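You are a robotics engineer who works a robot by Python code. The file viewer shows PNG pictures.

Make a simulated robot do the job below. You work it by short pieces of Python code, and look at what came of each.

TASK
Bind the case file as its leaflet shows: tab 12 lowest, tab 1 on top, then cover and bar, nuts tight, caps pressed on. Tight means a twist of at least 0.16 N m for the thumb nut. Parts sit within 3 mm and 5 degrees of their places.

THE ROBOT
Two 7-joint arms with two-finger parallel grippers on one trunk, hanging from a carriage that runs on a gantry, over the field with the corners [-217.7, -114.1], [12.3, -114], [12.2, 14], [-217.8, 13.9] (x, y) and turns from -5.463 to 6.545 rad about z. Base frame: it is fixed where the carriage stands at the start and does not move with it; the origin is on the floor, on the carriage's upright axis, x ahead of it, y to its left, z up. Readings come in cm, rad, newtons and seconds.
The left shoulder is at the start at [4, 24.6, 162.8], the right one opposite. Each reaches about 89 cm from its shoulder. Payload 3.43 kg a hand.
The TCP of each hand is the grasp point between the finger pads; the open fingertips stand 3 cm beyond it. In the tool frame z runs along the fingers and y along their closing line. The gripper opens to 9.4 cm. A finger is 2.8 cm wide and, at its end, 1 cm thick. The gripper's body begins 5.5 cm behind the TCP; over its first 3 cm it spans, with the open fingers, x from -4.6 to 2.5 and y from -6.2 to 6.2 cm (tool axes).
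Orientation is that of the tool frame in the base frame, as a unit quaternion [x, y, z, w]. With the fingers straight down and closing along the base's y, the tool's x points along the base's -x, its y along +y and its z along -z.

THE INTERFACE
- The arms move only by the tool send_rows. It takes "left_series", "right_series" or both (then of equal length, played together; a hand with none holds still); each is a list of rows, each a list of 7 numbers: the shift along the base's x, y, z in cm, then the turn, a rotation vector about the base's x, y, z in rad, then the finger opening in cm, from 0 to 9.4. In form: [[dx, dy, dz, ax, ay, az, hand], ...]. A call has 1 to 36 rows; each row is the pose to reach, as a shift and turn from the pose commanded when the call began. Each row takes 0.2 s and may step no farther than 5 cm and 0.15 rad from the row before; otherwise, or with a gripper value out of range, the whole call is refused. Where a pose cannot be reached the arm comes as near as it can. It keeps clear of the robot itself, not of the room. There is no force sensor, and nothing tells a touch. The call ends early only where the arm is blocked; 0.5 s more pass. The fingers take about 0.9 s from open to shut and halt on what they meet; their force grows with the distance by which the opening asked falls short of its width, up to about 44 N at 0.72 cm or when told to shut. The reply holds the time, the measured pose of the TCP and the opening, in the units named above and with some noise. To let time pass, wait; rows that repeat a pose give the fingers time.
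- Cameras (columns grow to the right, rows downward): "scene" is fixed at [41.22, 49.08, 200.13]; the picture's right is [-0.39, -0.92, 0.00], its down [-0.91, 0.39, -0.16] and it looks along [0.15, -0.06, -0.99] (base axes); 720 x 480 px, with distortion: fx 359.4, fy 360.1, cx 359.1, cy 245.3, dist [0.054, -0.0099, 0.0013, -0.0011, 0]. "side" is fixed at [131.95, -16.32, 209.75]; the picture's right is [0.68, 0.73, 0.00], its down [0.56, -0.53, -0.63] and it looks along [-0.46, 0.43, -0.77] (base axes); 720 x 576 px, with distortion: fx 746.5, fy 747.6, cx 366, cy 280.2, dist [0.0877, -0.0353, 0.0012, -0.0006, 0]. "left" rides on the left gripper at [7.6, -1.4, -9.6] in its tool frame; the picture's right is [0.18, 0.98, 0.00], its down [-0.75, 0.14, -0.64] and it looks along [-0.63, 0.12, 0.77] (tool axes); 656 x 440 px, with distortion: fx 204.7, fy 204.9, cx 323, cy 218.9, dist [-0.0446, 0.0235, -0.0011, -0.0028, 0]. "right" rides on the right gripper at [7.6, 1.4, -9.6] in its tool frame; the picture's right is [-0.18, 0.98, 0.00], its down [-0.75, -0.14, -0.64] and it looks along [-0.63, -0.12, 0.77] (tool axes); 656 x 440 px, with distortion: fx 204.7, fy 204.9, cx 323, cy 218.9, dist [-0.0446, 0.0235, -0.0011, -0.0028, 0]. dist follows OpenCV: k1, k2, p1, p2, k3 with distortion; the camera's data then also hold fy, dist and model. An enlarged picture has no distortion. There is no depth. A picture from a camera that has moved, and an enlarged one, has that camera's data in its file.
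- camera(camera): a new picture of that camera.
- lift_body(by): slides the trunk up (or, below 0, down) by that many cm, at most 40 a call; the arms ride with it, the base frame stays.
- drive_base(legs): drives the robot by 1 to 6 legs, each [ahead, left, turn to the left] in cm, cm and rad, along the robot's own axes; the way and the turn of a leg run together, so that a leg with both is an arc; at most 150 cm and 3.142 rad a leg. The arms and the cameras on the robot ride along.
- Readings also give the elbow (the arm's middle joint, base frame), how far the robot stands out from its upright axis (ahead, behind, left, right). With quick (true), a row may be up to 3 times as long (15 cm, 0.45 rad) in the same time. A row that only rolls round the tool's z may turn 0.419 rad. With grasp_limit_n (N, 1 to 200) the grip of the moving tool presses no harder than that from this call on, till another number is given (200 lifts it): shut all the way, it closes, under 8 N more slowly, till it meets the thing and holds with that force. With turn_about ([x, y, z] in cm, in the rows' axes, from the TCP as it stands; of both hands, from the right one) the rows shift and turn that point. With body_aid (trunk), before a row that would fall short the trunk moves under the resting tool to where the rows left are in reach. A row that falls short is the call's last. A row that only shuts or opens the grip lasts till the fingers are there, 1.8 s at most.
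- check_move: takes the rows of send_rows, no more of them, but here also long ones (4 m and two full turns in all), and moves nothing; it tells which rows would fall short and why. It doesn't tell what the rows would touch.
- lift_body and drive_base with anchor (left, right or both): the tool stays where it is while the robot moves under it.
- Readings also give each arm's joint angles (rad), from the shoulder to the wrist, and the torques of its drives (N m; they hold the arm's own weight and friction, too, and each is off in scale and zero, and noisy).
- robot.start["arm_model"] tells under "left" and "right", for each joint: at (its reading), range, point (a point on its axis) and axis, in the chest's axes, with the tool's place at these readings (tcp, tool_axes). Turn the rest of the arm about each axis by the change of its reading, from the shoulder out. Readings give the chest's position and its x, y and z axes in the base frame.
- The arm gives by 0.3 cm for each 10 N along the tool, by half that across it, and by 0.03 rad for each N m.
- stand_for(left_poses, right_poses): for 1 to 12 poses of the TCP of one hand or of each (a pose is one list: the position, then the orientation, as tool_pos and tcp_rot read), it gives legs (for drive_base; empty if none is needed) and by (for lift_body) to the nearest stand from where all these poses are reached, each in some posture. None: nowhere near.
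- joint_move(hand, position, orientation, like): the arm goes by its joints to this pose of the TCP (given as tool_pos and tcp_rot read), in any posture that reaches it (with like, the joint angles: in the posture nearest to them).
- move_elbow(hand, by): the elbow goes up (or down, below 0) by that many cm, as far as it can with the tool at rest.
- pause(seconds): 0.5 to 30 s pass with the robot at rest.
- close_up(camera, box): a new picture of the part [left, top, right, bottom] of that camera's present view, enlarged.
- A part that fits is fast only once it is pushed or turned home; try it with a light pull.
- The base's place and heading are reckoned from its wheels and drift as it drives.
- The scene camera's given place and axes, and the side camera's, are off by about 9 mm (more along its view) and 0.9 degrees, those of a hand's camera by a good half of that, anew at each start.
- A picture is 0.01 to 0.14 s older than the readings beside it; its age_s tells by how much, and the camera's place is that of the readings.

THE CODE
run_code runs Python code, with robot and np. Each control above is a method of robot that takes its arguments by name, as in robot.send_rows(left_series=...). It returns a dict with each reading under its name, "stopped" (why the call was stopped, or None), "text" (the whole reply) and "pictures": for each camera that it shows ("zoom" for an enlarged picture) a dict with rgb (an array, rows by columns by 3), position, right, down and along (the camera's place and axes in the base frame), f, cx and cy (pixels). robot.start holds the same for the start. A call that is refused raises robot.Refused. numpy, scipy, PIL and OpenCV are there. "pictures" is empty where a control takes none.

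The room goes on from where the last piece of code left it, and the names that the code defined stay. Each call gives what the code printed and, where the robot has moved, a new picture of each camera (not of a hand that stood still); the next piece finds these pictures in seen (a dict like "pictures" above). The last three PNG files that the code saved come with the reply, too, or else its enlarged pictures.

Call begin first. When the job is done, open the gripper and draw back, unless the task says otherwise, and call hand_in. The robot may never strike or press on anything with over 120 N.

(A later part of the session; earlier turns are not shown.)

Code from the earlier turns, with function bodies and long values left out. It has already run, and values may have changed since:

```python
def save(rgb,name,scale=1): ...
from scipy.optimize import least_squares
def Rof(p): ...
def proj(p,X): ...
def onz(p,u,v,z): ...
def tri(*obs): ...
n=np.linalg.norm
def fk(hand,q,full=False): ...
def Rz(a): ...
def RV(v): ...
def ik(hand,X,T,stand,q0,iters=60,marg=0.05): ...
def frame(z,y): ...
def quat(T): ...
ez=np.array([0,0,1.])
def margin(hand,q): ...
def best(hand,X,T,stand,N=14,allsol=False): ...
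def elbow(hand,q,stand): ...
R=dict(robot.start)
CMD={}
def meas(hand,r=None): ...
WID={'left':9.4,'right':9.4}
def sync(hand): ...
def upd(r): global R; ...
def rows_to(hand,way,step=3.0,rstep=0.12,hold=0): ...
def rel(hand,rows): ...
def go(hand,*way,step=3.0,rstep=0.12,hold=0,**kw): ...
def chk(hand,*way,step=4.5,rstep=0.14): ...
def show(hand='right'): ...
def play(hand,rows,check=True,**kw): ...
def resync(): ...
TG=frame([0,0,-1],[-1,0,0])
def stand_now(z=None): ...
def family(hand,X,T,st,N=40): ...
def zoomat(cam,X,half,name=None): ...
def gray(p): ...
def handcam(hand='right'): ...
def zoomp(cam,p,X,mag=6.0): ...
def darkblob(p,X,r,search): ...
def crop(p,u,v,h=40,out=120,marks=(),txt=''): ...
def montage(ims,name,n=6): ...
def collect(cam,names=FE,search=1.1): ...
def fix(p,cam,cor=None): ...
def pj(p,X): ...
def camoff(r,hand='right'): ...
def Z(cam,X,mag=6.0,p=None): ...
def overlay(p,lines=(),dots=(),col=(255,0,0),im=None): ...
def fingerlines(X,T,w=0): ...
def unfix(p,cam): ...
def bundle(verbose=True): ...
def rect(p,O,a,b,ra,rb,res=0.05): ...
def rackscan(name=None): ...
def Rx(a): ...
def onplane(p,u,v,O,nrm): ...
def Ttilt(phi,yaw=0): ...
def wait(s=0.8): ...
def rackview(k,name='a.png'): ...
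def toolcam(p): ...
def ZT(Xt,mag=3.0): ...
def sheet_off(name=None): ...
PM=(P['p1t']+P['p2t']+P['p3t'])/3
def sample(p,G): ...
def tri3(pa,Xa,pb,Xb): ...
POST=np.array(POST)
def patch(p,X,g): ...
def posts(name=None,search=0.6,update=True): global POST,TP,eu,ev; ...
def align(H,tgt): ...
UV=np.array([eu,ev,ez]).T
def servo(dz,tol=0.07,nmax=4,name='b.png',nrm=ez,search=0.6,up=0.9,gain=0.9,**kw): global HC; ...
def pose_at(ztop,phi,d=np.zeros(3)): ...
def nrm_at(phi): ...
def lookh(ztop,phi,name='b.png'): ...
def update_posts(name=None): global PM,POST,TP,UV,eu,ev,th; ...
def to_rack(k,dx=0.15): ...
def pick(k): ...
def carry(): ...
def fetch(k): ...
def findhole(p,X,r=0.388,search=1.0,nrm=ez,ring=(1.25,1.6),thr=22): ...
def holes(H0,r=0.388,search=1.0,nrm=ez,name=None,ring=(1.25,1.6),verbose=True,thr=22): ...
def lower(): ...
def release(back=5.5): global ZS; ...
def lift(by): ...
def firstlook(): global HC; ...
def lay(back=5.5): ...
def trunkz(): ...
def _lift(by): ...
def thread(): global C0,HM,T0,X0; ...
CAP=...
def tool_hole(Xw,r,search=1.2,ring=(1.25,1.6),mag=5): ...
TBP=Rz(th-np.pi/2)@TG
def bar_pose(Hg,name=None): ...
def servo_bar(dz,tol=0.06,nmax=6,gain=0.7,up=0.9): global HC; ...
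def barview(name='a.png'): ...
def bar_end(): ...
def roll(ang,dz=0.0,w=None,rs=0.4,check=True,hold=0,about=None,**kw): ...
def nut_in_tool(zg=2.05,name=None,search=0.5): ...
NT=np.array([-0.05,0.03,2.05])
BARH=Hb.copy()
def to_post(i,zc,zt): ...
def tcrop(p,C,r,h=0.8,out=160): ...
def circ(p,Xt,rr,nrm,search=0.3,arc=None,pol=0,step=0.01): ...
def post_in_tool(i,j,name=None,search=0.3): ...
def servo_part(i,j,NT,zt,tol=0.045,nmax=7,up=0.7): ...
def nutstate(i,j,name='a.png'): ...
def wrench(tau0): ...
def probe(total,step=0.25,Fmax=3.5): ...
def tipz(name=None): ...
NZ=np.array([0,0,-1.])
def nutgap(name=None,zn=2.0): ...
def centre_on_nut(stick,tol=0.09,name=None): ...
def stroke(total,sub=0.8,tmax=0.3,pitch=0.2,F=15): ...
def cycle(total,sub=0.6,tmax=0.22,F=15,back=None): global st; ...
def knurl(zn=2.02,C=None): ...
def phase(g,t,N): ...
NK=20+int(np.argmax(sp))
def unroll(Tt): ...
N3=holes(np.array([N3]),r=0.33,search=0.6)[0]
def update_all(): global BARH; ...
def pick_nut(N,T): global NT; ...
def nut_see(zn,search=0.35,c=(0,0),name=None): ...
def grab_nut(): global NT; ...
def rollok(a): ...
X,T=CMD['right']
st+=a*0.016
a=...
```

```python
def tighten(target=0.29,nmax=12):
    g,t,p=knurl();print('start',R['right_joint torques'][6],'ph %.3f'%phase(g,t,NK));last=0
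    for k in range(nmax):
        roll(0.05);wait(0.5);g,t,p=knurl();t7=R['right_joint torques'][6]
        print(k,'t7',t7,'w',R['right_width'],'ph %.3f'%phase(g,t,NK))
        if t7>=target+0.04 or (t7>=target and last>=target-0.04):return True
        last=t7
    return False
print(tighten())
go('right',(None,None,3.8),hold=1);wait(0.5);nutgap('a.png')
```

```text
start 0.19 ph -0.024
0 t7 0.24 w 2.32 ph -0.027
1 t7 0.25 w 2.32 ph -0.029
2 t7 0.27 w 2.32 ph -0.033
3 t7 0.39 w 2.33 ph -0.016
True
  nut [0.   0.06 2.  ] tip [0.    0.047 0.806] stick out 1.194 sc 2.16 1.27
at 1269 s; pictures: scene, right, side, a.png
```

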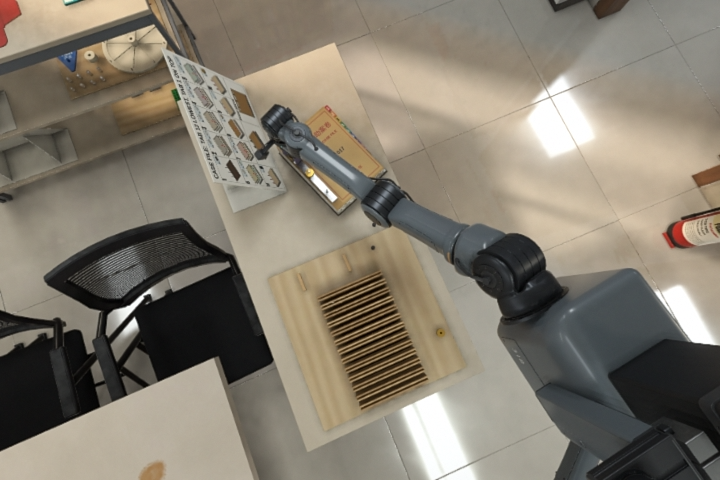

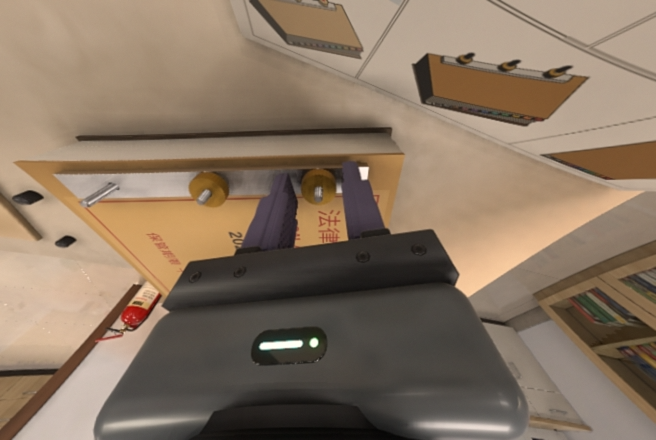

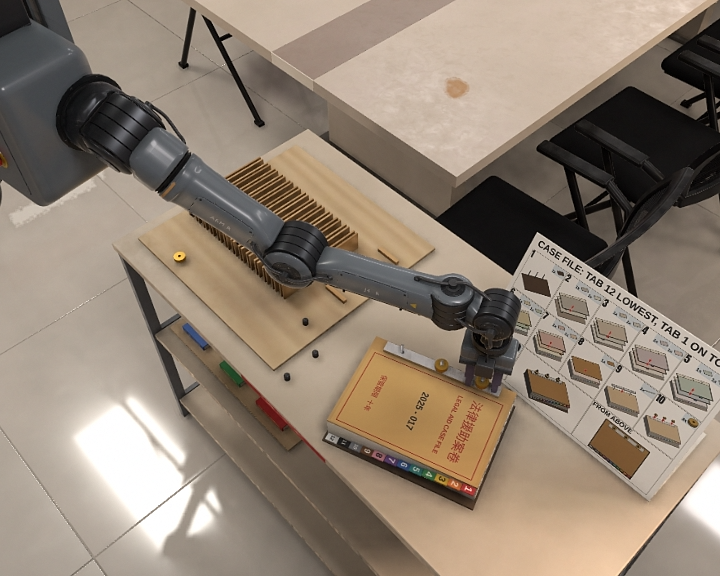

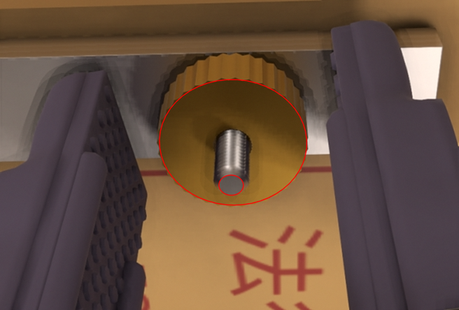

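```python
def leave(zc=158):
    X,T=CMD['right'];go('right',([X[0],X[1],93.4],T),step=1.0);unroll(TBP);dz=zc-trunkz();lift(dz);k=zc-145
    way=[]
    if X[0]>84:way.append(([80,46,min(96+k,93.4+dz)],TBP))
    go('right',*way,([66,44,93+k],TBP),([55,40,87+k],Rz(-0.6)@TG),step=3);wait(0.6)
leave()
o=posts('b.png');N3=holes(np.array([N3]),r=0.33,search=0.6)[0]
go('right',([42,30,96],TG),([N3[0],N3[1],90],TG,3.8),([N3[0],N3[1],88],TG),step=3);wait(0.5)
f=tool_hole(N3,0.33,1.0);print(f[1],f[2]);C=nut_see(f[1][2],0.3,f[1][:2])
X,T=CMD['right'];X=X+T@np.r_[C[:2],0]*0.9;go('right',([X[0],X[1],86],T),step=1);wait(0.5)
grab_nut()
```

```text
post 0 [ 0.06  -0.015] [0.045 0.   ] [0.95 0.87]
  post 1 [0.24  0.435] [0.06 0.  ] [0.79 0.86]
  post 2 [0.21 0.42] [0.045 0.   ] [0.75 0.81]
  hole [22.156 29.186 81.982] [0.0, 0.0] r 0.333 0.328 q 1.00 1.00
[-0.347  0.124  6.308] 1.0
  nut outer [-0.367  0.144] hole [-0.357  0.134  6.308] sc 1.86 2.45
  nut outer [-0.01  0.01] hole [ 0.01 -0.    4.17] sc 1.99 2.45
  nut outer [-0.09  0.07] hole [-0.06  0.08  2.78] sc 1.94 2.45
  nut outer [-0.07  0.01] hole [-0.07  0.02  2.18] sc 1.85 1.35
NT [-0.07  0.02  2.18] 2.48
right pos [22.07 29.26 90.25] cmd [22.026 29.497 90.   ] drot [ 0.001 -0.004 -0.004] w 2.48 q [-0.534, 0.202, -0.597, 1.669, 0.326, -1.098, 0.459] elbow [42.84, 6.79, 128.35] chest [12.25, 13.54, 157.92] t 1293.2
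at 1293 s; pictures: scene, right, left, side, b.png, a.png
```

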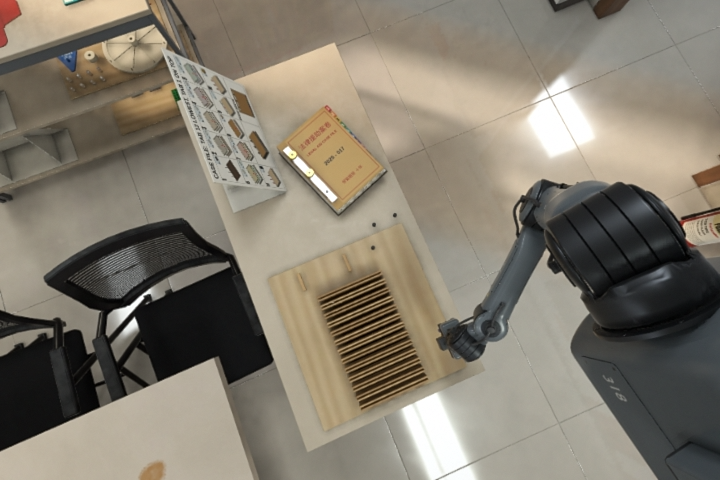

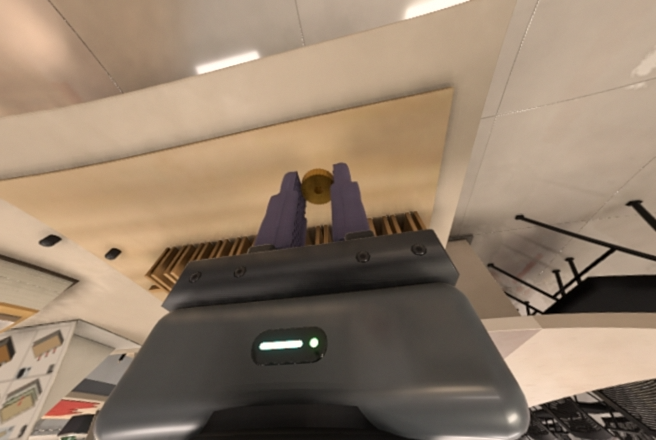

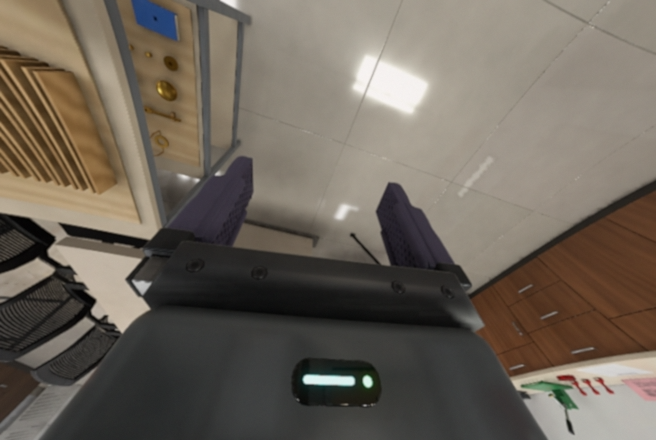

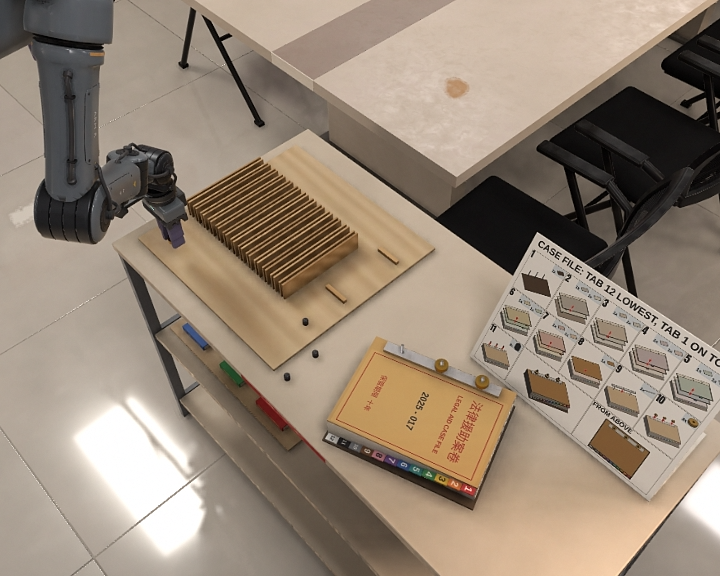

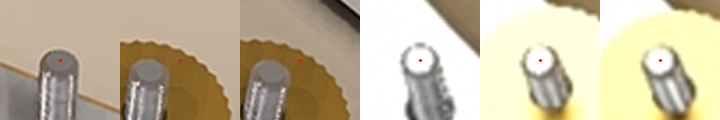

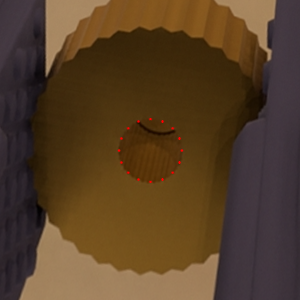

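```python
NT=np.array([-0.035,0.03,2.13])
old=POST.copy();update_posts();BARH=BARH+(POST-old)
H=holes(POST[[0]]+[0,0,-2.55],r=0.37,search=0.3);print((H[0]-POST[0])@UV,(BARH[0]-POST[0])@UV);BARH[0]=H[0]
go('right',([30,28,93],TG),([42,30,96],TG),([55,40,100],Rz(-0.6)@TG),step=3)
to_post(0,143,93.6);print(rollok(-np.pi));roll(-np.pi);wait(0.6);show()
if servo_part(0,1,NT,NT[2]+1.68):
    tau0=probe(2.9,0.25,2.5);nutgap('a.png')
```

```text
posts shift [ 0.052 -0.003  0.001] res 0.009 n 4
  hole [77.343 45.14  86.263] [0.02, 0.02] r 0.381 0.394 q 0.60 0.54
[ 0.055  0.032 -2.583] [ 0.072  0.007 -2.561]
resync z 0.3
every row is in reach
right pos [77.34 44.93 93.89] cmd [77.302 45.09  93.9  ] drot [-0.002  0.002 -0.007] w 2.48 q [0.209, 0.342, 1.436, 1.267, -1.206, -1.747, -2.025] elbow [49.36, 29.63, 112.76] chest [12.24, 13.53, 142.97] t 1304.6
  d own [-0.19 -0.08] d nb [-0.13 -0.08] sc 2.45 2.40 corr [ 0.149 -0.015 -0.121 -0.   ]
 err [-0.068 -0.267  1.113] tilt [-0.002  0.002]
  d own [-0.14  0.04] d nb [-0.09  0.03] sc 2.45 2.41 corr [ 0.071  0.08  -0.096  0.001]
 err [ 0.03  -0.052  0.118] tilt [-0.002  0.002]
  d own [-0.12  0.09] d nb [-0.09  0.08] sc 2.45 2.40 corr [ 0.054  0.122 -0.057  0.001]
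 err [-0.029  0.014 -0.043] tilt [-0.002  0.002]
cmd 92.54 meas 92.48 F [ 0.7  0.4 -1.1]
cmd 92.29 meas 92.19 F [ 1.3  0.5 -1.9]
cmd 92.04 meas 91.96 F [ 1.1  0.4 -1.1]
cmd 91.79 meas 91.77 F [ 1.1  1.1 -1.3]
cmd 91.54 meas 91.42 F [ 0.4  0.5 -0.3]
cmd 91.29 meas 91.25 F [ 0.9  0.3 -0.7]
cmd 91.04 meas 91.04 F [ 1.   1.1 -1.1]
cmd 90.79 meas 90.58 F [-0.5  1.4  0.4]
cmd 90.54 meas 90.47 F [-0.6  1.   0.7]
cmd 90.29 meas 90.26 F [-2.8  0.2  3.7]
  nut [0.06 0.06 2.  ] tip [0.06  0.048 1.238] stick out 0.762 sc 2.25 1.64
at 1320 s; pictures: scene, right, left, side, b.png, a.png
```

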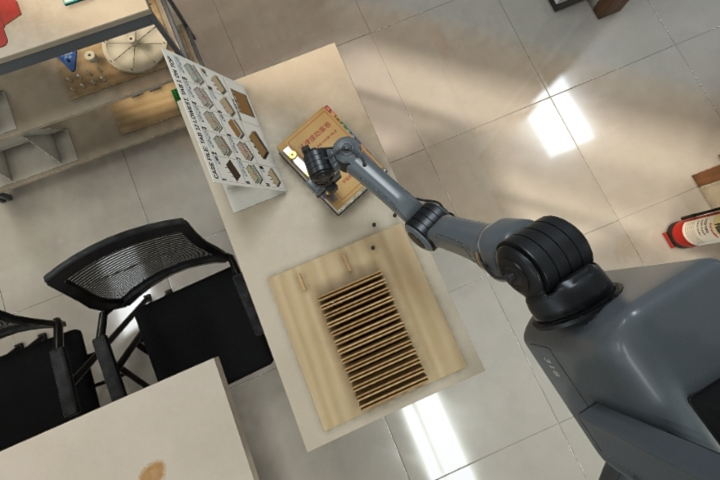

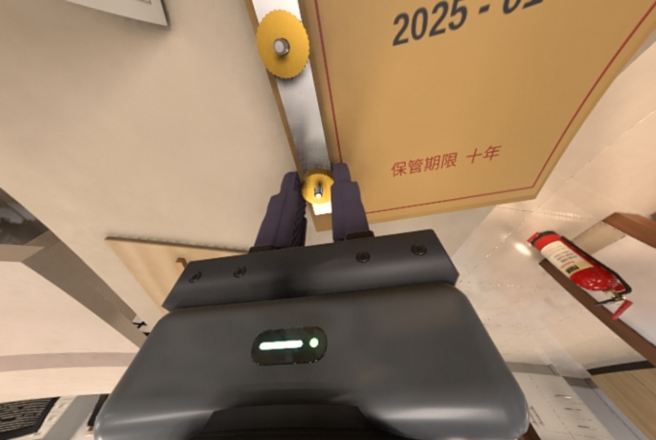

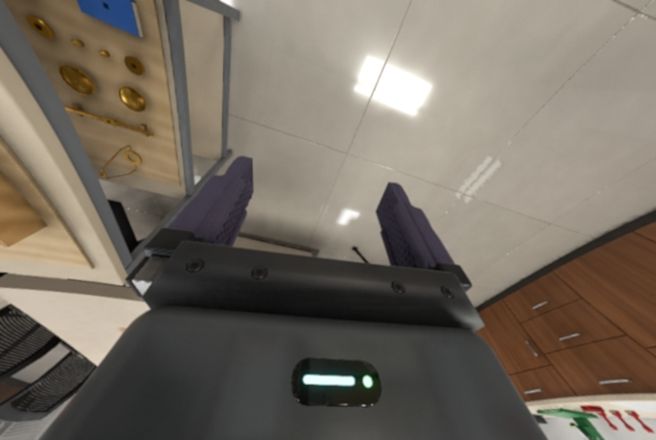

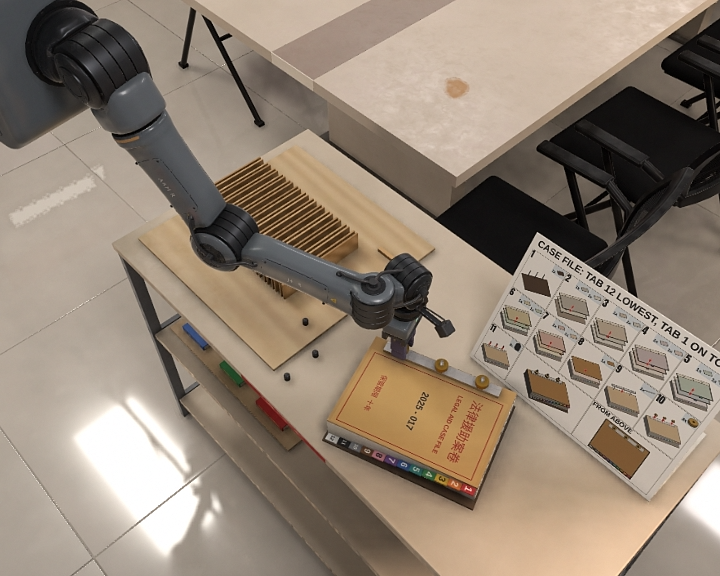

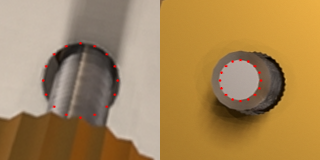

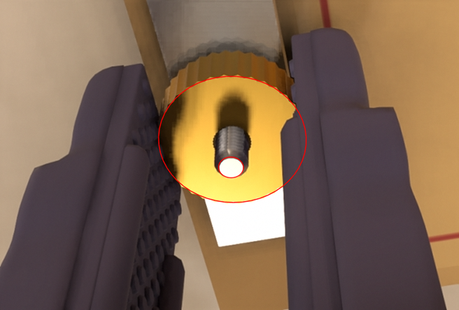

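```python
CMD['right']=(CMD['right'][0]-[0,0,0.15],CMD['right'][1])
X,T=CMD['right'];go('right',(X-[0,0,0.05],T));st=0.77
a=stroke(5.4,0.9,0.22,0.1);st+=a*0.016
for k in range(3):
    a=cycle(4.5,sub=0.9)
    if a<4.49:break
else:
    for k in range(3):
        a=cycle(4.5,sub=0.2,tmax=0.15,F=30)
        if a<4.49:break
show();print(R['right_joint torques']);nutgap('b.png')
```

```text
w 2.38 t0 0.05 [(0.9, 0.03), (1.8, 0.08), (2.7, 0.05), (3.6, 0.05), (4.5, 0.08), (5.4, 0.05)] q [1.232, -1.506, 1.323]
  nut [-0.04  0.04  2.02] tip [-0.04  0.03  1.12] stick out 0.900 sc 2.08 1.28
w 2.52 t0 0.03 [(0.9, 0.05), (1.8, 0.07), (2.7, 0.09), (3.6, 0.05), (4.5, 0.05)] q [1.23, -1.503, 1.319]
  nut [-0.06  0.06  2.02] tip [-0.06   0.052  1.046] stick out 0.974 sc 1.98 1.27
w 2.39 t0 0.02 [(0.9, -0.02), (1.8, 0.04), (2.7, 0.07), (3.6, 0.07), (4.5, 0.06)] q [1.246, -1.491, 1.299]
  nut [0.   0.08 2.02] tip [0.    0.059 1.   ] stick out 1.020 sc 2.03 1.26
w 2.5 t0 0.03 [(0.9, 0.0), (1.8, 0.06), (2.7, 0.07), (3.6, 0.09), (4.5, 0.04)] q [1.227, -1.494, 1.321]
  nut [0.   0.08 2.02] tip [0.    0.085 0.898] stick out 1.122 sc 1.98 1.25
w 2.46 t0 0.07 [(0.2, 0.04), (0.4, 0.05), (0.6, 0.04), (0.8, 0.05), (1.0, 0.04), (1.2, 0.07), (1.4, 0.06), (1.6, 0.06), (1.8, 0.04), (2.0, 0.05), (2.2, 0.06), (2.4, 0.0), (2.6, 0.06), (2.8, 0.07), (3.0, 0.02), (3.2, 0.07), (3.4, 0.04), (3.6, 0.05), (3.8, 0.05), (4.0, 0.07), (4.2, 0.11), (4.4, 0.02), (4.5, 0.07)] q [1.237, -1.478, 1.306]
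  nut [0.08 0.08 2.02] tip [0.08  0.075 0.896] stick out 1.124 sc 2.04 1.26
  nut [-0.04 -0.    2.02] tip [-0.04  -0.013  0.899] stick out 1.121 sc 2.17 1.25
w 2.32 t0 0.03 [(0.2, 0.02), (0.4, 0.02), (0.6, 0.04), (0.8, 0.04), (1.0, 0.06), (1.2, 0.09), (1.4, 0.04), (1.6, 0.1), (1.8, 0.2)] q [-0.014, -1.604, -0.253]
right pos [77.22 44.96 89.9 ] cmd [77.215 45.26  89.634] drot [-0.004  0.005  0.001] w 2.32 q [0.101, 0.239, 1.166, 1.34, -0.014, -1.604, -0.253] elbow [46.21, 26.76, 111.07] chest [12.25, 13.48, 143.06] t 1400.3
[8.76, 10.22, 0.28, 8.33, 0.25, 0.81, 0.2]
  nut [-0.02  0.06  2.  ] tip [-0.02   0.061  0.908] stick out 1.092 sc 2.07 1.20
at 1400 s; pictures: scene, right, side, a.png, b.png
```

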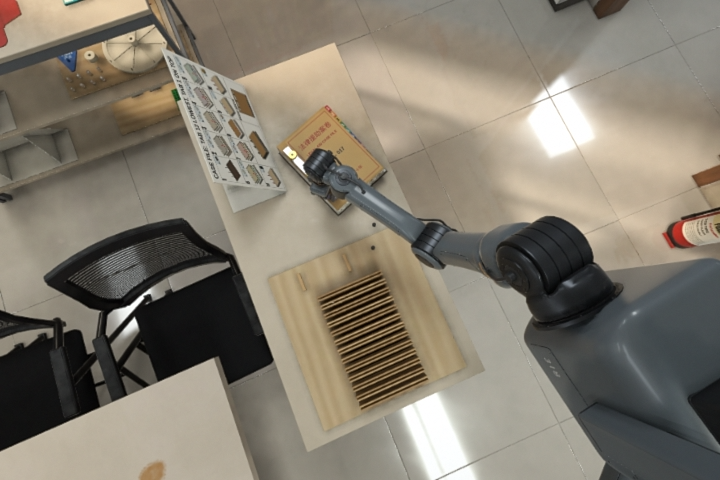

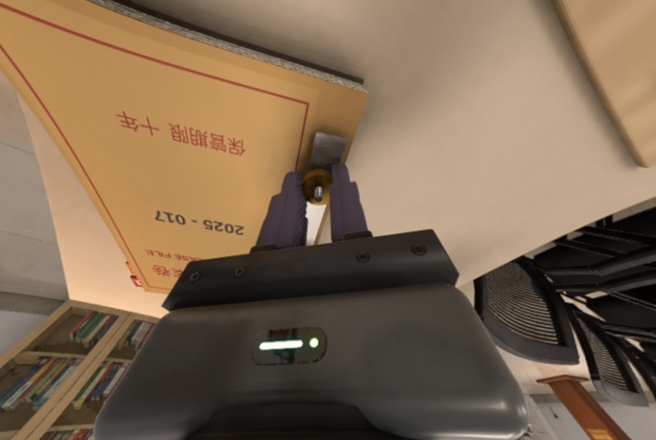

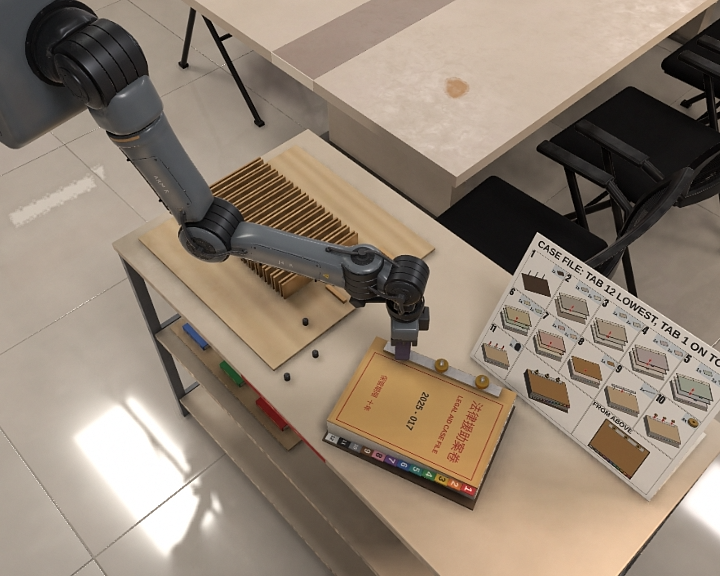

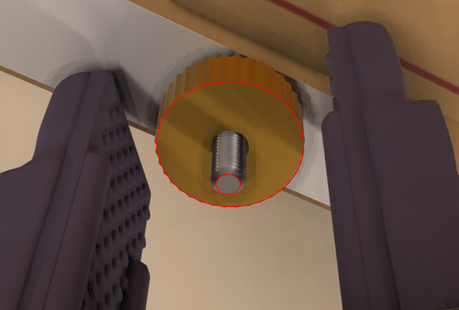

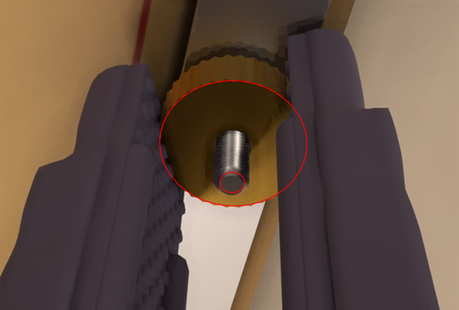

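```python
print(tighten(0.30))
go('right',(None,None,3.8),hold=1);wait(0.5);nutgap('a.png')
X,T=CMD['right'];go('right',([X[0],X[1],93.4],T),step=1.0);unroll(TBP)
go('right',([POST[1][0],POST[1][1]+0.1,93.4+4],TBP),step=2);lift(-4)
X,T=CMD['right'];go('right',([X[0],X[1],91.5],T),step=1);wait(0.5);st=centre_on_nut(1.18,0.12)
X,T=CMD['right'];go('right',([X[0],X[1],89.65],T),step=0.6);wait(0.5);st=centre_on_nut(1.18,name='b.png')
go('right',(None,None,0.0),hold=1,grasp_limit_n=30);wait(0.5);print(R['right_width'])
print(tighten(0.29,14))
```

```text
start 0.2 ph -0.042
0 t7 0.17 w 2.32 ph -0.034
1 t7 0.27 w 2.32 ph -0.033
2 t7 0.28 w 2.32 ph -0.106
3 t7 0.19 w 2.32 ph -0.081
4 t7 0.24 w 2.33 ph -0.067
5 t7 0.33 w 2.35 ph -0.081
6 t7 0.27 w 2.36 ph -0.099
7 t7 0.28 w 2.42 ph 0.034
8 t7 0.28 w 2.46 ph -0.114
9 t7 0.19 w 2.48 ph -0.051
10 t7 0.18 w 2.49 ph 0.031
11 t7 0.19 w 2.5 ph 0.104
False
  nut [0.06 0.04 2.  ] tip [0.06  0.043 0.833] stick out 1.167 sc 2.38 1.84
  nut [0.04  0.12  3.844] tip [0.04  0.132 2.703] stick out 1.141 sc 2.45 1.95
  nut [0.1   0.12  1.994] tip [0.1   0.141 0.825] stick out 1.168 sc 2.45 1.75
  nut [0.02  0.06  1.994] tip [0.02  0.075 0.814] stick out 1.180 sc 2.45 1.77
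2.48
start 0.03 ph -0.073
0 t7 0.02 w 2.42 ph -0.028
1 t7 0.03 w 2.43 ph 0.030
2 t7 -0.02 w 2.39 ph 0.103
3 t7 -0.04 w 2.34 ph -0.087
4 t7 0.12 w 2.33 ph -0.038
5 t7 0.32 w 2.33 ph -0.009
6 t7 0.37 w 2.35 ph 0.069
True
at 1431 s; pictures: scene, right, left, side, a.png, b.png
```

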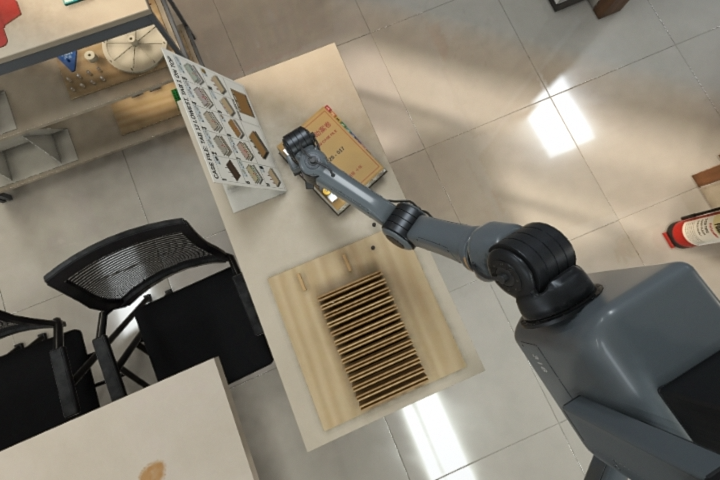

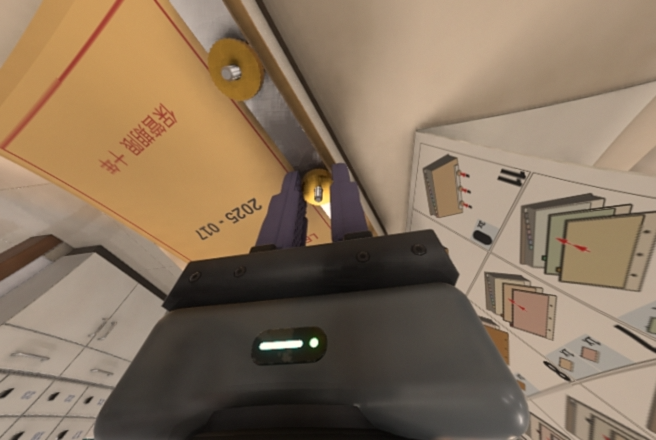

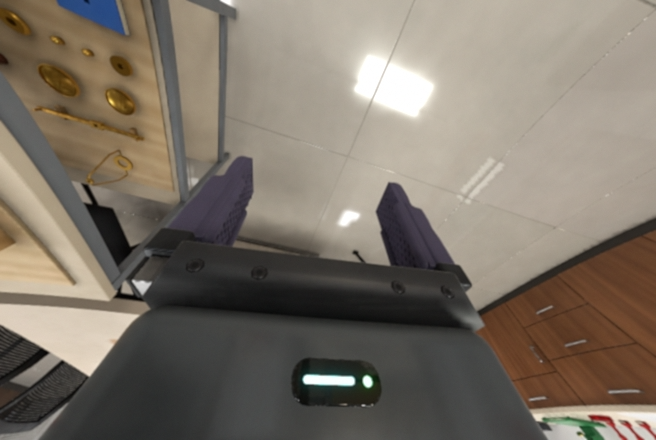

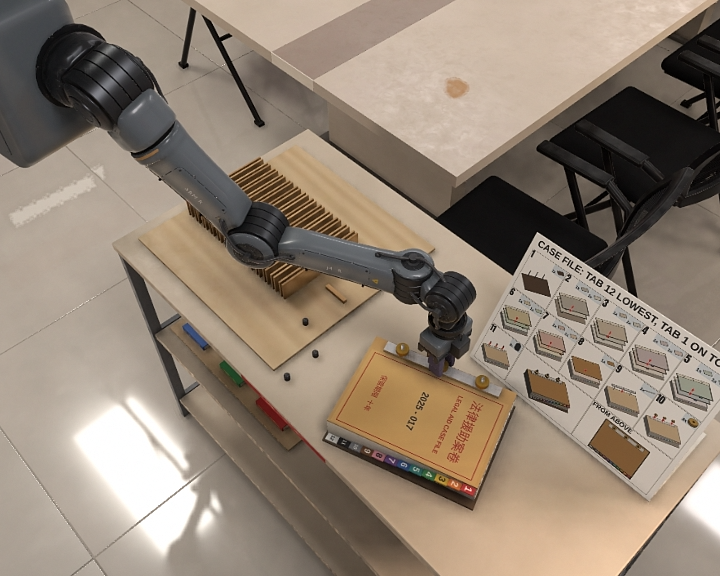

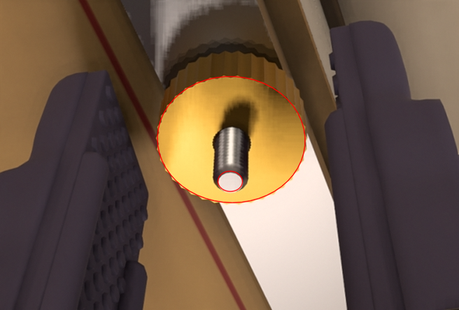

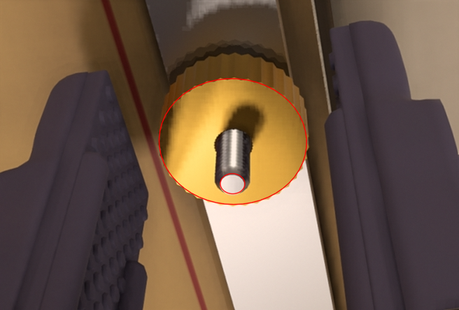

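```python
go('right',(None,None,3.8),hold=1)
X,T=CMD['right'];go('right',([X[0],X[1],93.4],T),step=1.0);unroll(TBP);lift(4)
go('right',([POST[0][0],POST[0][1]+0.15,94],TBP),step=2)
X,T=CMD['right'];go('right',([X[0],X[1],91.5],T),step=1);wait(0.5);st=centre_on_nut(1.18,0.12)
X,T=CMD['right'];go('right',([X[0],X[1],89.65],T),step=0.6);wait(0.5);st=centre_on_nut(1.18,name='b.png')
go('right',(None,None,0.0),hold=1,grasp_limit_n=34);wait(0.5);print(R['right_width'])
print(tighten(0.29,16))
go('right',(None,None,3.8),hold=1);wait(0.5);nutgap('a.png')
```

```text
nut [0.06  0.1   3.844] tip [0.06  0.081 2.719] stick out 1.125 sc 2.45 1.97
  nut [0.06  0.1   1.994] tip [0.06  0.109 0.841] stick out 1.152 sc 2.45 1.82
  nut [-0.04   0.04   1.994] tip [-0.04   0.03   0.844] stick out 1.149 sc 2.45 1.82
2.45
start 0.03 ph 0.109
0 t7 0.26 w 2.46 ph -0.110
1 t7 0.18 w 2.48 ph -0.026
2 t7 0.19 w 2.45 ph 0.072
3 t7 0.17 w 2.45 ph -0.112
4 t7 0.11 w 2.45 ph -0.042
5 t7 0.11 w 2.44 ph 0.008
6 t7 0.09 w 2.46 ph 0.071
7 t7 0.02 w 2.45 ph -0.105
8 t7 0.02 w 2.41 ph -0.042
9 t7 -0.04 w 2.36 ph 0.011
10 t7 0.1 w 2.33 ph 0.040
11 t7 0.2 w 2.33 ph 0.079
12 t7 0.47 w 2.33 ph -0.108
True
  nut [-0.02  0.08  2.  ] tip [-0.02   0.077  0.864] stick out 1.136 sc 2.14 1.47
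at 1457 s; pictures: scene, right, left, side, b.png, a.png
```

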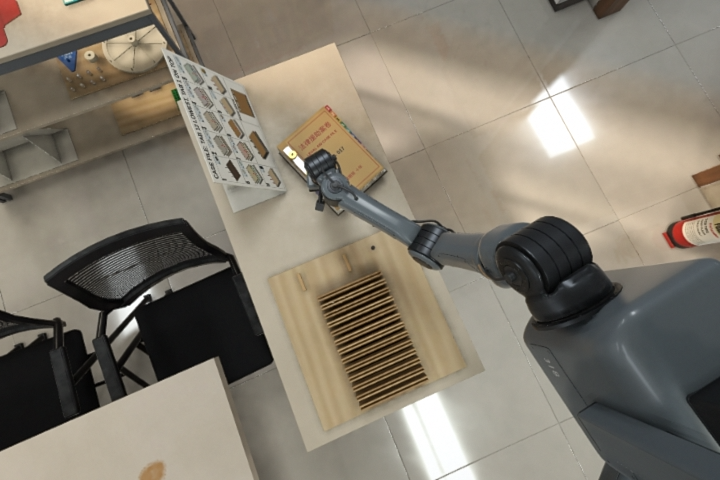

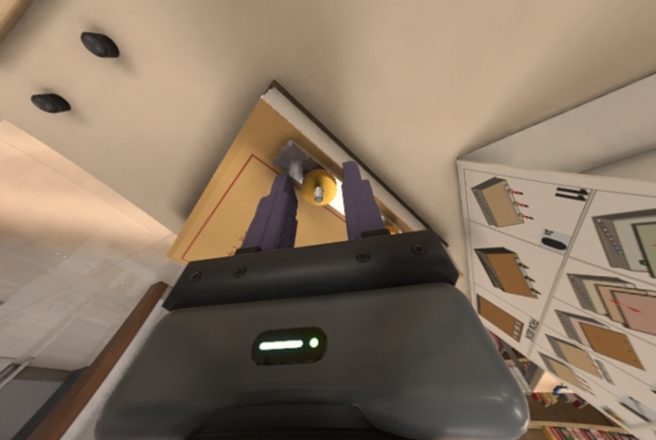

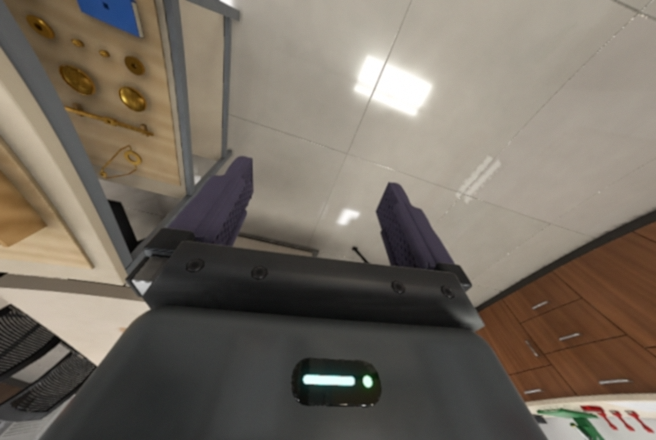

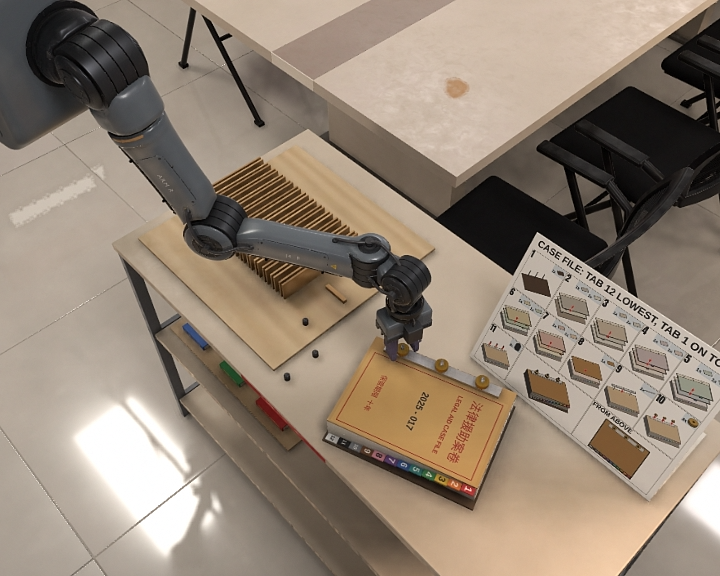

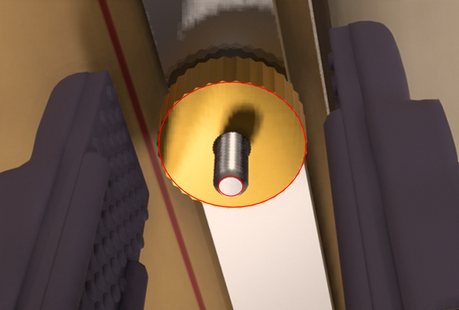

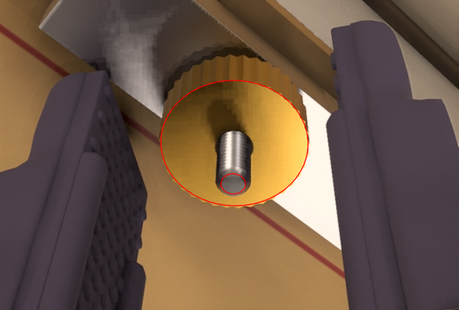

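```python
X,T=CMD['right'];go('right',([X[0],X[1],93.4],T),step=1.0);unroll(TBP);lift(153-trunkz())
C2=CAP[1]
go('right',([68,40,99],TBP,2.6),([C2[0],C2[1],90],TBP),([C2[0],C2[1],85.2],TBP),step=2);wait(0.6);show()
X,T=meas('right');p=ZT([0,0,4.6],6);save(np.clip(p['rgb']*1.5,0,255),'a.png')
p=Z('side',CAP[2],6);uv,d=pj(p,CAP[2]);i1=crop(p,*uv,1.3*p['f']/d,390,[uv])
p=Z('scene',CAP[2],6);uv,d=pj(p,CAP[2]);i2=crop(p,*uv,1.3*p['f']/d,390,[uv]);save(np.clip(np.hstack([i1,i2])*1.4,0,255),'b.png')
```

```text
right pos [62.42 34.52 85.41] cmd [62.527 34.719 85.2  ] drot [ 0.004  0.001 -0.009] w 2.65 q [0.005, -0.197, 1.281, 1.426, 0.173, -1.23, -0.091] elbow [32.54, 21.57, 119.11] chest [12.22, 13.57, 152.93] t 1464.5
at 1464 s; pictures: scene, right, left, side, a.png, b.png
```

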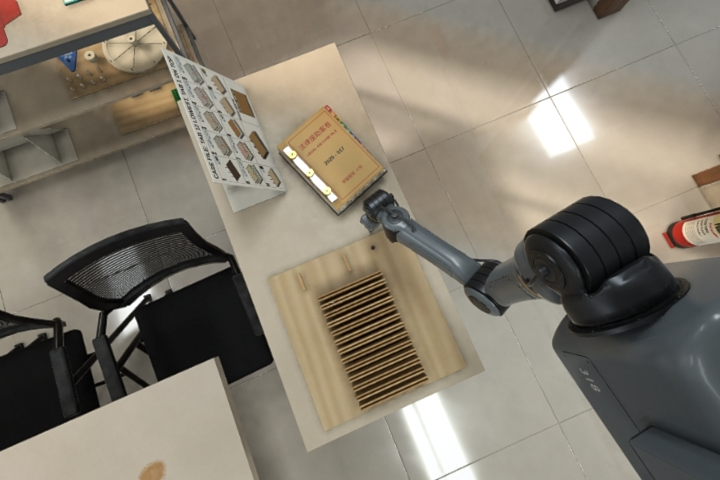

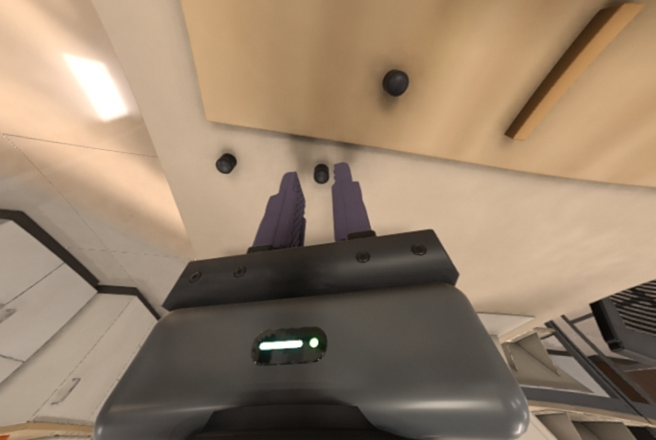

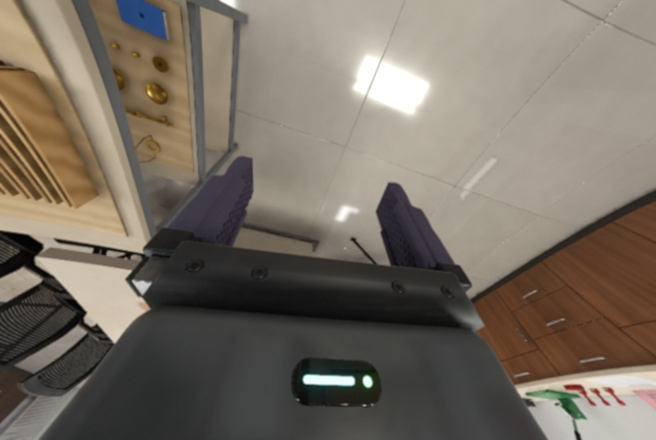

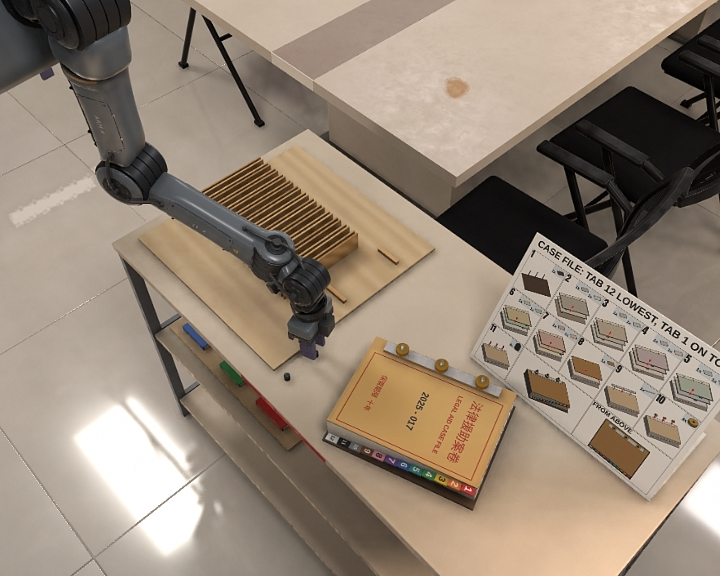

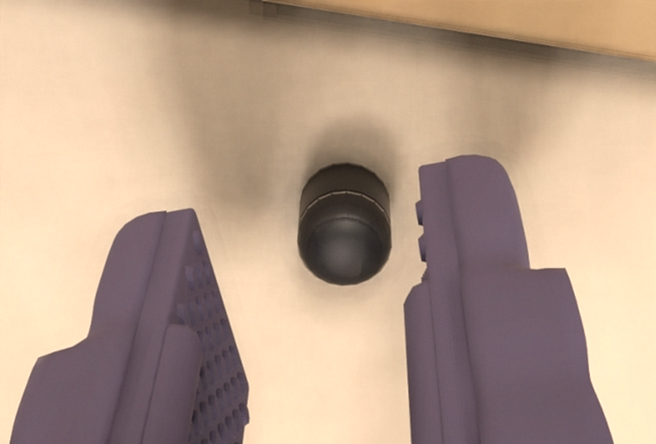

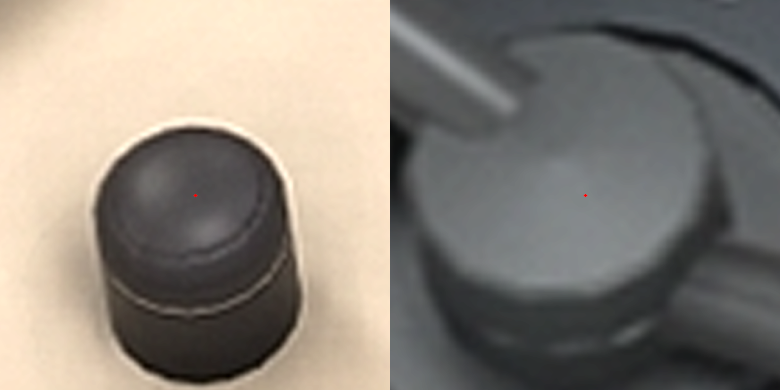

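```python
def cap_see(zb,search=0.4,name=None,c=(0,0)):
    Xt=np.array([c[0],c[1],zb]);p=ZT(Xt-[0,0,0.5],6)
    C,s=circ(p,Xt,0.645,NZ,search,arc=lambda c,s:c*0.97+s*0.22>0.25,pol=1)
    Ct,s2=circ(p,C-[0,0,1.3],0.63,NZ,0.25,arc=lambda c,s:c*0.97+s*0.22<-0.3,pol=1)
    if name:
        t=np.linspace(0,2*np.pi,50);ring=lambda C,r:C+r*np.c_[np.cos(t),np.sin(t),0*t]
        q=dict(p);q['rgb']=np.clip(p['rgb']*1.4,0,255);save(overlay(q,[ring(C,.645),ring(Ct,.63)])[100:350,180:480],name)
    print('  cap foot',C,'top',Ct,'sc %.2f %.2f'%(s,s2));return C
def grab_cap(zs):
    global NT
    for z,g in ((zs+4.0,0.85),(zs+3.15,0.6)):
        C=cap_see(R['right_tool_pos'][2]-zs,0.5)
        X,T=CMD['right'];X=X+T@np.r_[C[:2]-[-0.0,0.03],0]*g;go('right',([X[0],X[1],z],T),step=0.5);wait(0.5)
    zb=R['right_tool_pos'][2]-zs-0.03;C=cap_see(zb);print('zb',zb)
    go('right',(None,None,0.0),hold=2,grasp_limit_n=30);print('w',R['right_width']);cap_see(zb,name='b.png')
    X,T=CMD['right'];go('right',(X+[0,0,6],T),step=1.0);wait(0.5)
    NT=cap_see(zb,name='a.png');show()
grab_cap(79.82)
```

```text
cap foot [-0.25  0.18  5.59] top [-0.21  0.23  4.29] sc 2.45 2.45
  cap foot [0.   0.05 4.23] top [0.06 0.09 2.93] sc 2.28 2.45
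  cap foot [0.04 0.06 3.24] top [0.12 0.1  1.94] sc 2.24 2.45
zb 3.2400000000000104
w 1.23
  cap foot [0.02 0.01 3.24] top [0.1  0.05 1.94] sc 1.94 0.83
  cap foot [0.03 0.01 3.24] top [0.1  0.05 1.94] sc 2.36 0.98
right pos [62.77 34.66 89.19] cmd [62.678 34.923 88.97 ] drot [ 0.004  0.001 -0.009] w 1.23 q [-0.026, -0.225, 1.241, 1.569, 0.201, -1.342, -0.086] elbow [31.46, 20.35, 119.29] chest [12.22, 13.57, 152.93] t 1471.1
at 1471 s; pictures: scene, right, side, b.png, a.png
```

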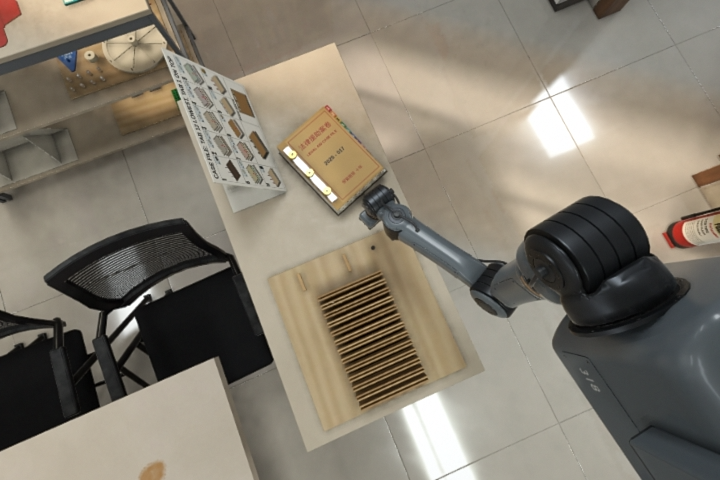

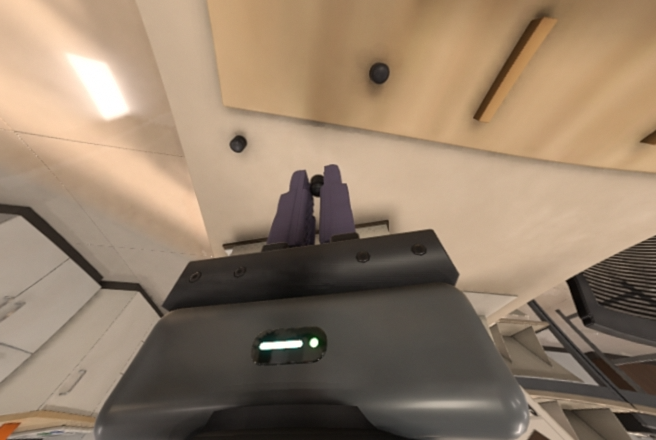

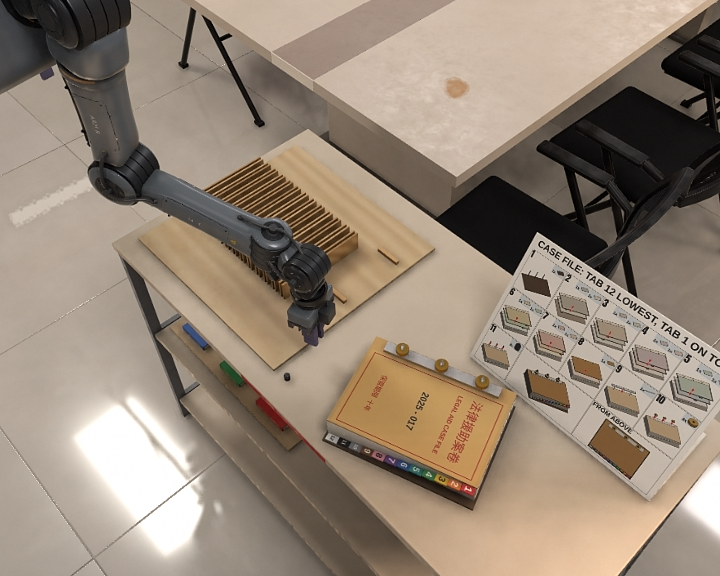

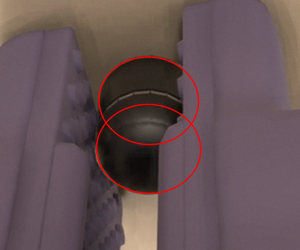

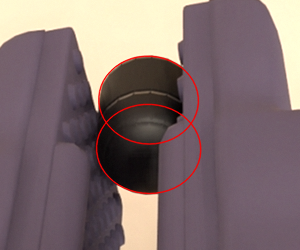

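```python
def world_marks(name=None,tips=(0,1,2)):
    pa=Z('side',PM,6);pb=Z('scene',PM,6);NN=[];TT=[];ims=[]
    for i in range(3):
        Xq=POST[i]-[0,0,1.17]
        Ca,sa=circ(pa,Xq,[1.26,1.3],ez,0.3,step=0.02);Cb,sb=circ(pb,Xq,[1.26,1.3],ez,0.3,step=0.02)
        Y,e=tri3(pa,Ca,pb,Cb);NN.append(Y);s='nut %d %s %s sc %.2f %.2f'%(i,(Y-POST[i])@UV,e,sa,sb)
        if i in tips:
            Ca,sa=circ(pa,POST[i],0.205,ez,0.25);Cb,sb=circ(pb,POST[i],0.215,ez,0.25,pol=-1)
            Y2,e=tri3(pa,Ca,pb,Cb);TT.append(Y2);s+=' tip %s %s'%((Y2-POST[i])@UV,e)
            for p_,C in ((pa,Ca),(pb,Cb)):
                uv,d=pj(p_,C);ims.append(crop(p_,*uv,0.9*p_['f']/d,120,[uv]))
        print(s)
    if name:montage(ims,name,6)
    return np.array(NN),np.array(TT)
NN,TT=world_marks('a.png');print(NN,TT,n(TT[0]-TT[1]),n(TT[2]-TT[1]))
```

```text
nut 0 [ 0.041  0.005 -1.204] [0.02, 0.02] sc 2.14 2.19 tip [ 0.024  0.016 -0.034] [0.01, 0.01]
nut 1 [ 0.036 -0.013 -1.203] [0.02, 0.02] sc 2.13 2.25 tip [ 0.019 -0.004 -0.011] [0.01, 0.01]
nut 2 [ 0.029 -0.037 -1.214] [0.03, 0.03] sc 2.15 2.39 tip [ 0.011 -0.015 -0.031] [0.01, 0.01]
[[77.339 45.109 87.642]
 [85.144 47.99  87.624]
 [92.956 50.859 87.622]] [[77.32  45.114 88.812]
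 [85.125 47.993 88.816]
 [92.932 50.874 88.806]] 8.319968361552585 8.321402586233393
at 1471 s; pictures: a.png
```

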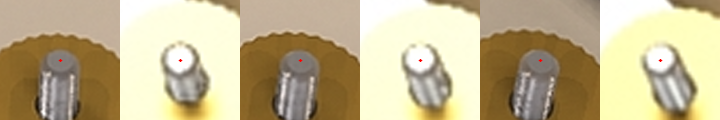

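```python
POST[:,:2]=TT[:,:2];POST[:,2]=88.82;PM=POST.mean(0)
def post_in_tool(i,j,name=None,search=0.36):
    X,T=meas('right');nz=T.T@ez;Wa=POST[i]-[0,0,1.19];Wb=POST[j]-[0,0,1.19]
    A=(Wa-X)@T;pa=ZT(A,6);Ca,sa=circ(pa,A,[1.265,1.295],nz,search,arc=lambda c,s:c>0.1,step=0.015)
    B=(Wb-X)@T;pb=ZT(B,5);Cb,sb=circ(pb,B,[1.265,1.295],nz,search,step=0.015)
    if name:montage([tcrop(pa,Ca,1.28,1.6,240),tcrop(pb,Cb,1.28,1.6,240)],name,2)
    ua,ub=pj(pa,Ca)[0],pj(pb,Cb)[0]
    def res(x):
        Tt=T@Rz(x[3]);o=[]
        for p_,Xw,u in ((pa,Wa,ua),(pb,Wb,ub)):
            q,d=pj(p_,(Xw-X-x[:3])@Tt);o+=list((q-u)*d/p_['f']/0.02)
        return o+[x[2]/0.12,x[3]/0.006]
    s=least_squares(res,np.zeros(4));Xe=X+s.x[:3];Te=T@Rz(s.x[3])
    print('  d own',(Ca-A)[:2],'d nb',(Cb-B)[:2],'sc %.2f %.2f'%(sa,sb),'corr',s.x)
    return (POST[i]-Xe)@Te,Xe,Te
X,T=CMD['right'];go('right',([X[0],X[1]+2,95],T))
to_post(2,130,93.2);show();print(post_in_tool(2,1,'a.png')[0]);cap_see(NT[2],name='c.png')
```

```text
right pos [92.79 50.64 93.45] cmd [92.932 50.874 93.2  ] drot [ 0.004  0.001 -0.009] w 1.23 q [0.393, 0.803, 1.025, 0.829, 0.168, -1.702, -0.007] elbow [60.49, 34.17, 110.89] chest [12.15, 13.51, 130.1] t 1479.8
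  d own [0.075 0.06 ] d nb [0.105 0.06 ] sc 1.91 2.04 corr [ 0.118 -0.026 -0.05  -0.   ]
[-0.108  0.218  4.581]
  cap foot [0.02 0.01 3.24] top [0.1  0.05 1.94] sc 2.25 0.96
at 1480 s; pictures: scene, right, left, side, a.png, c.png
```

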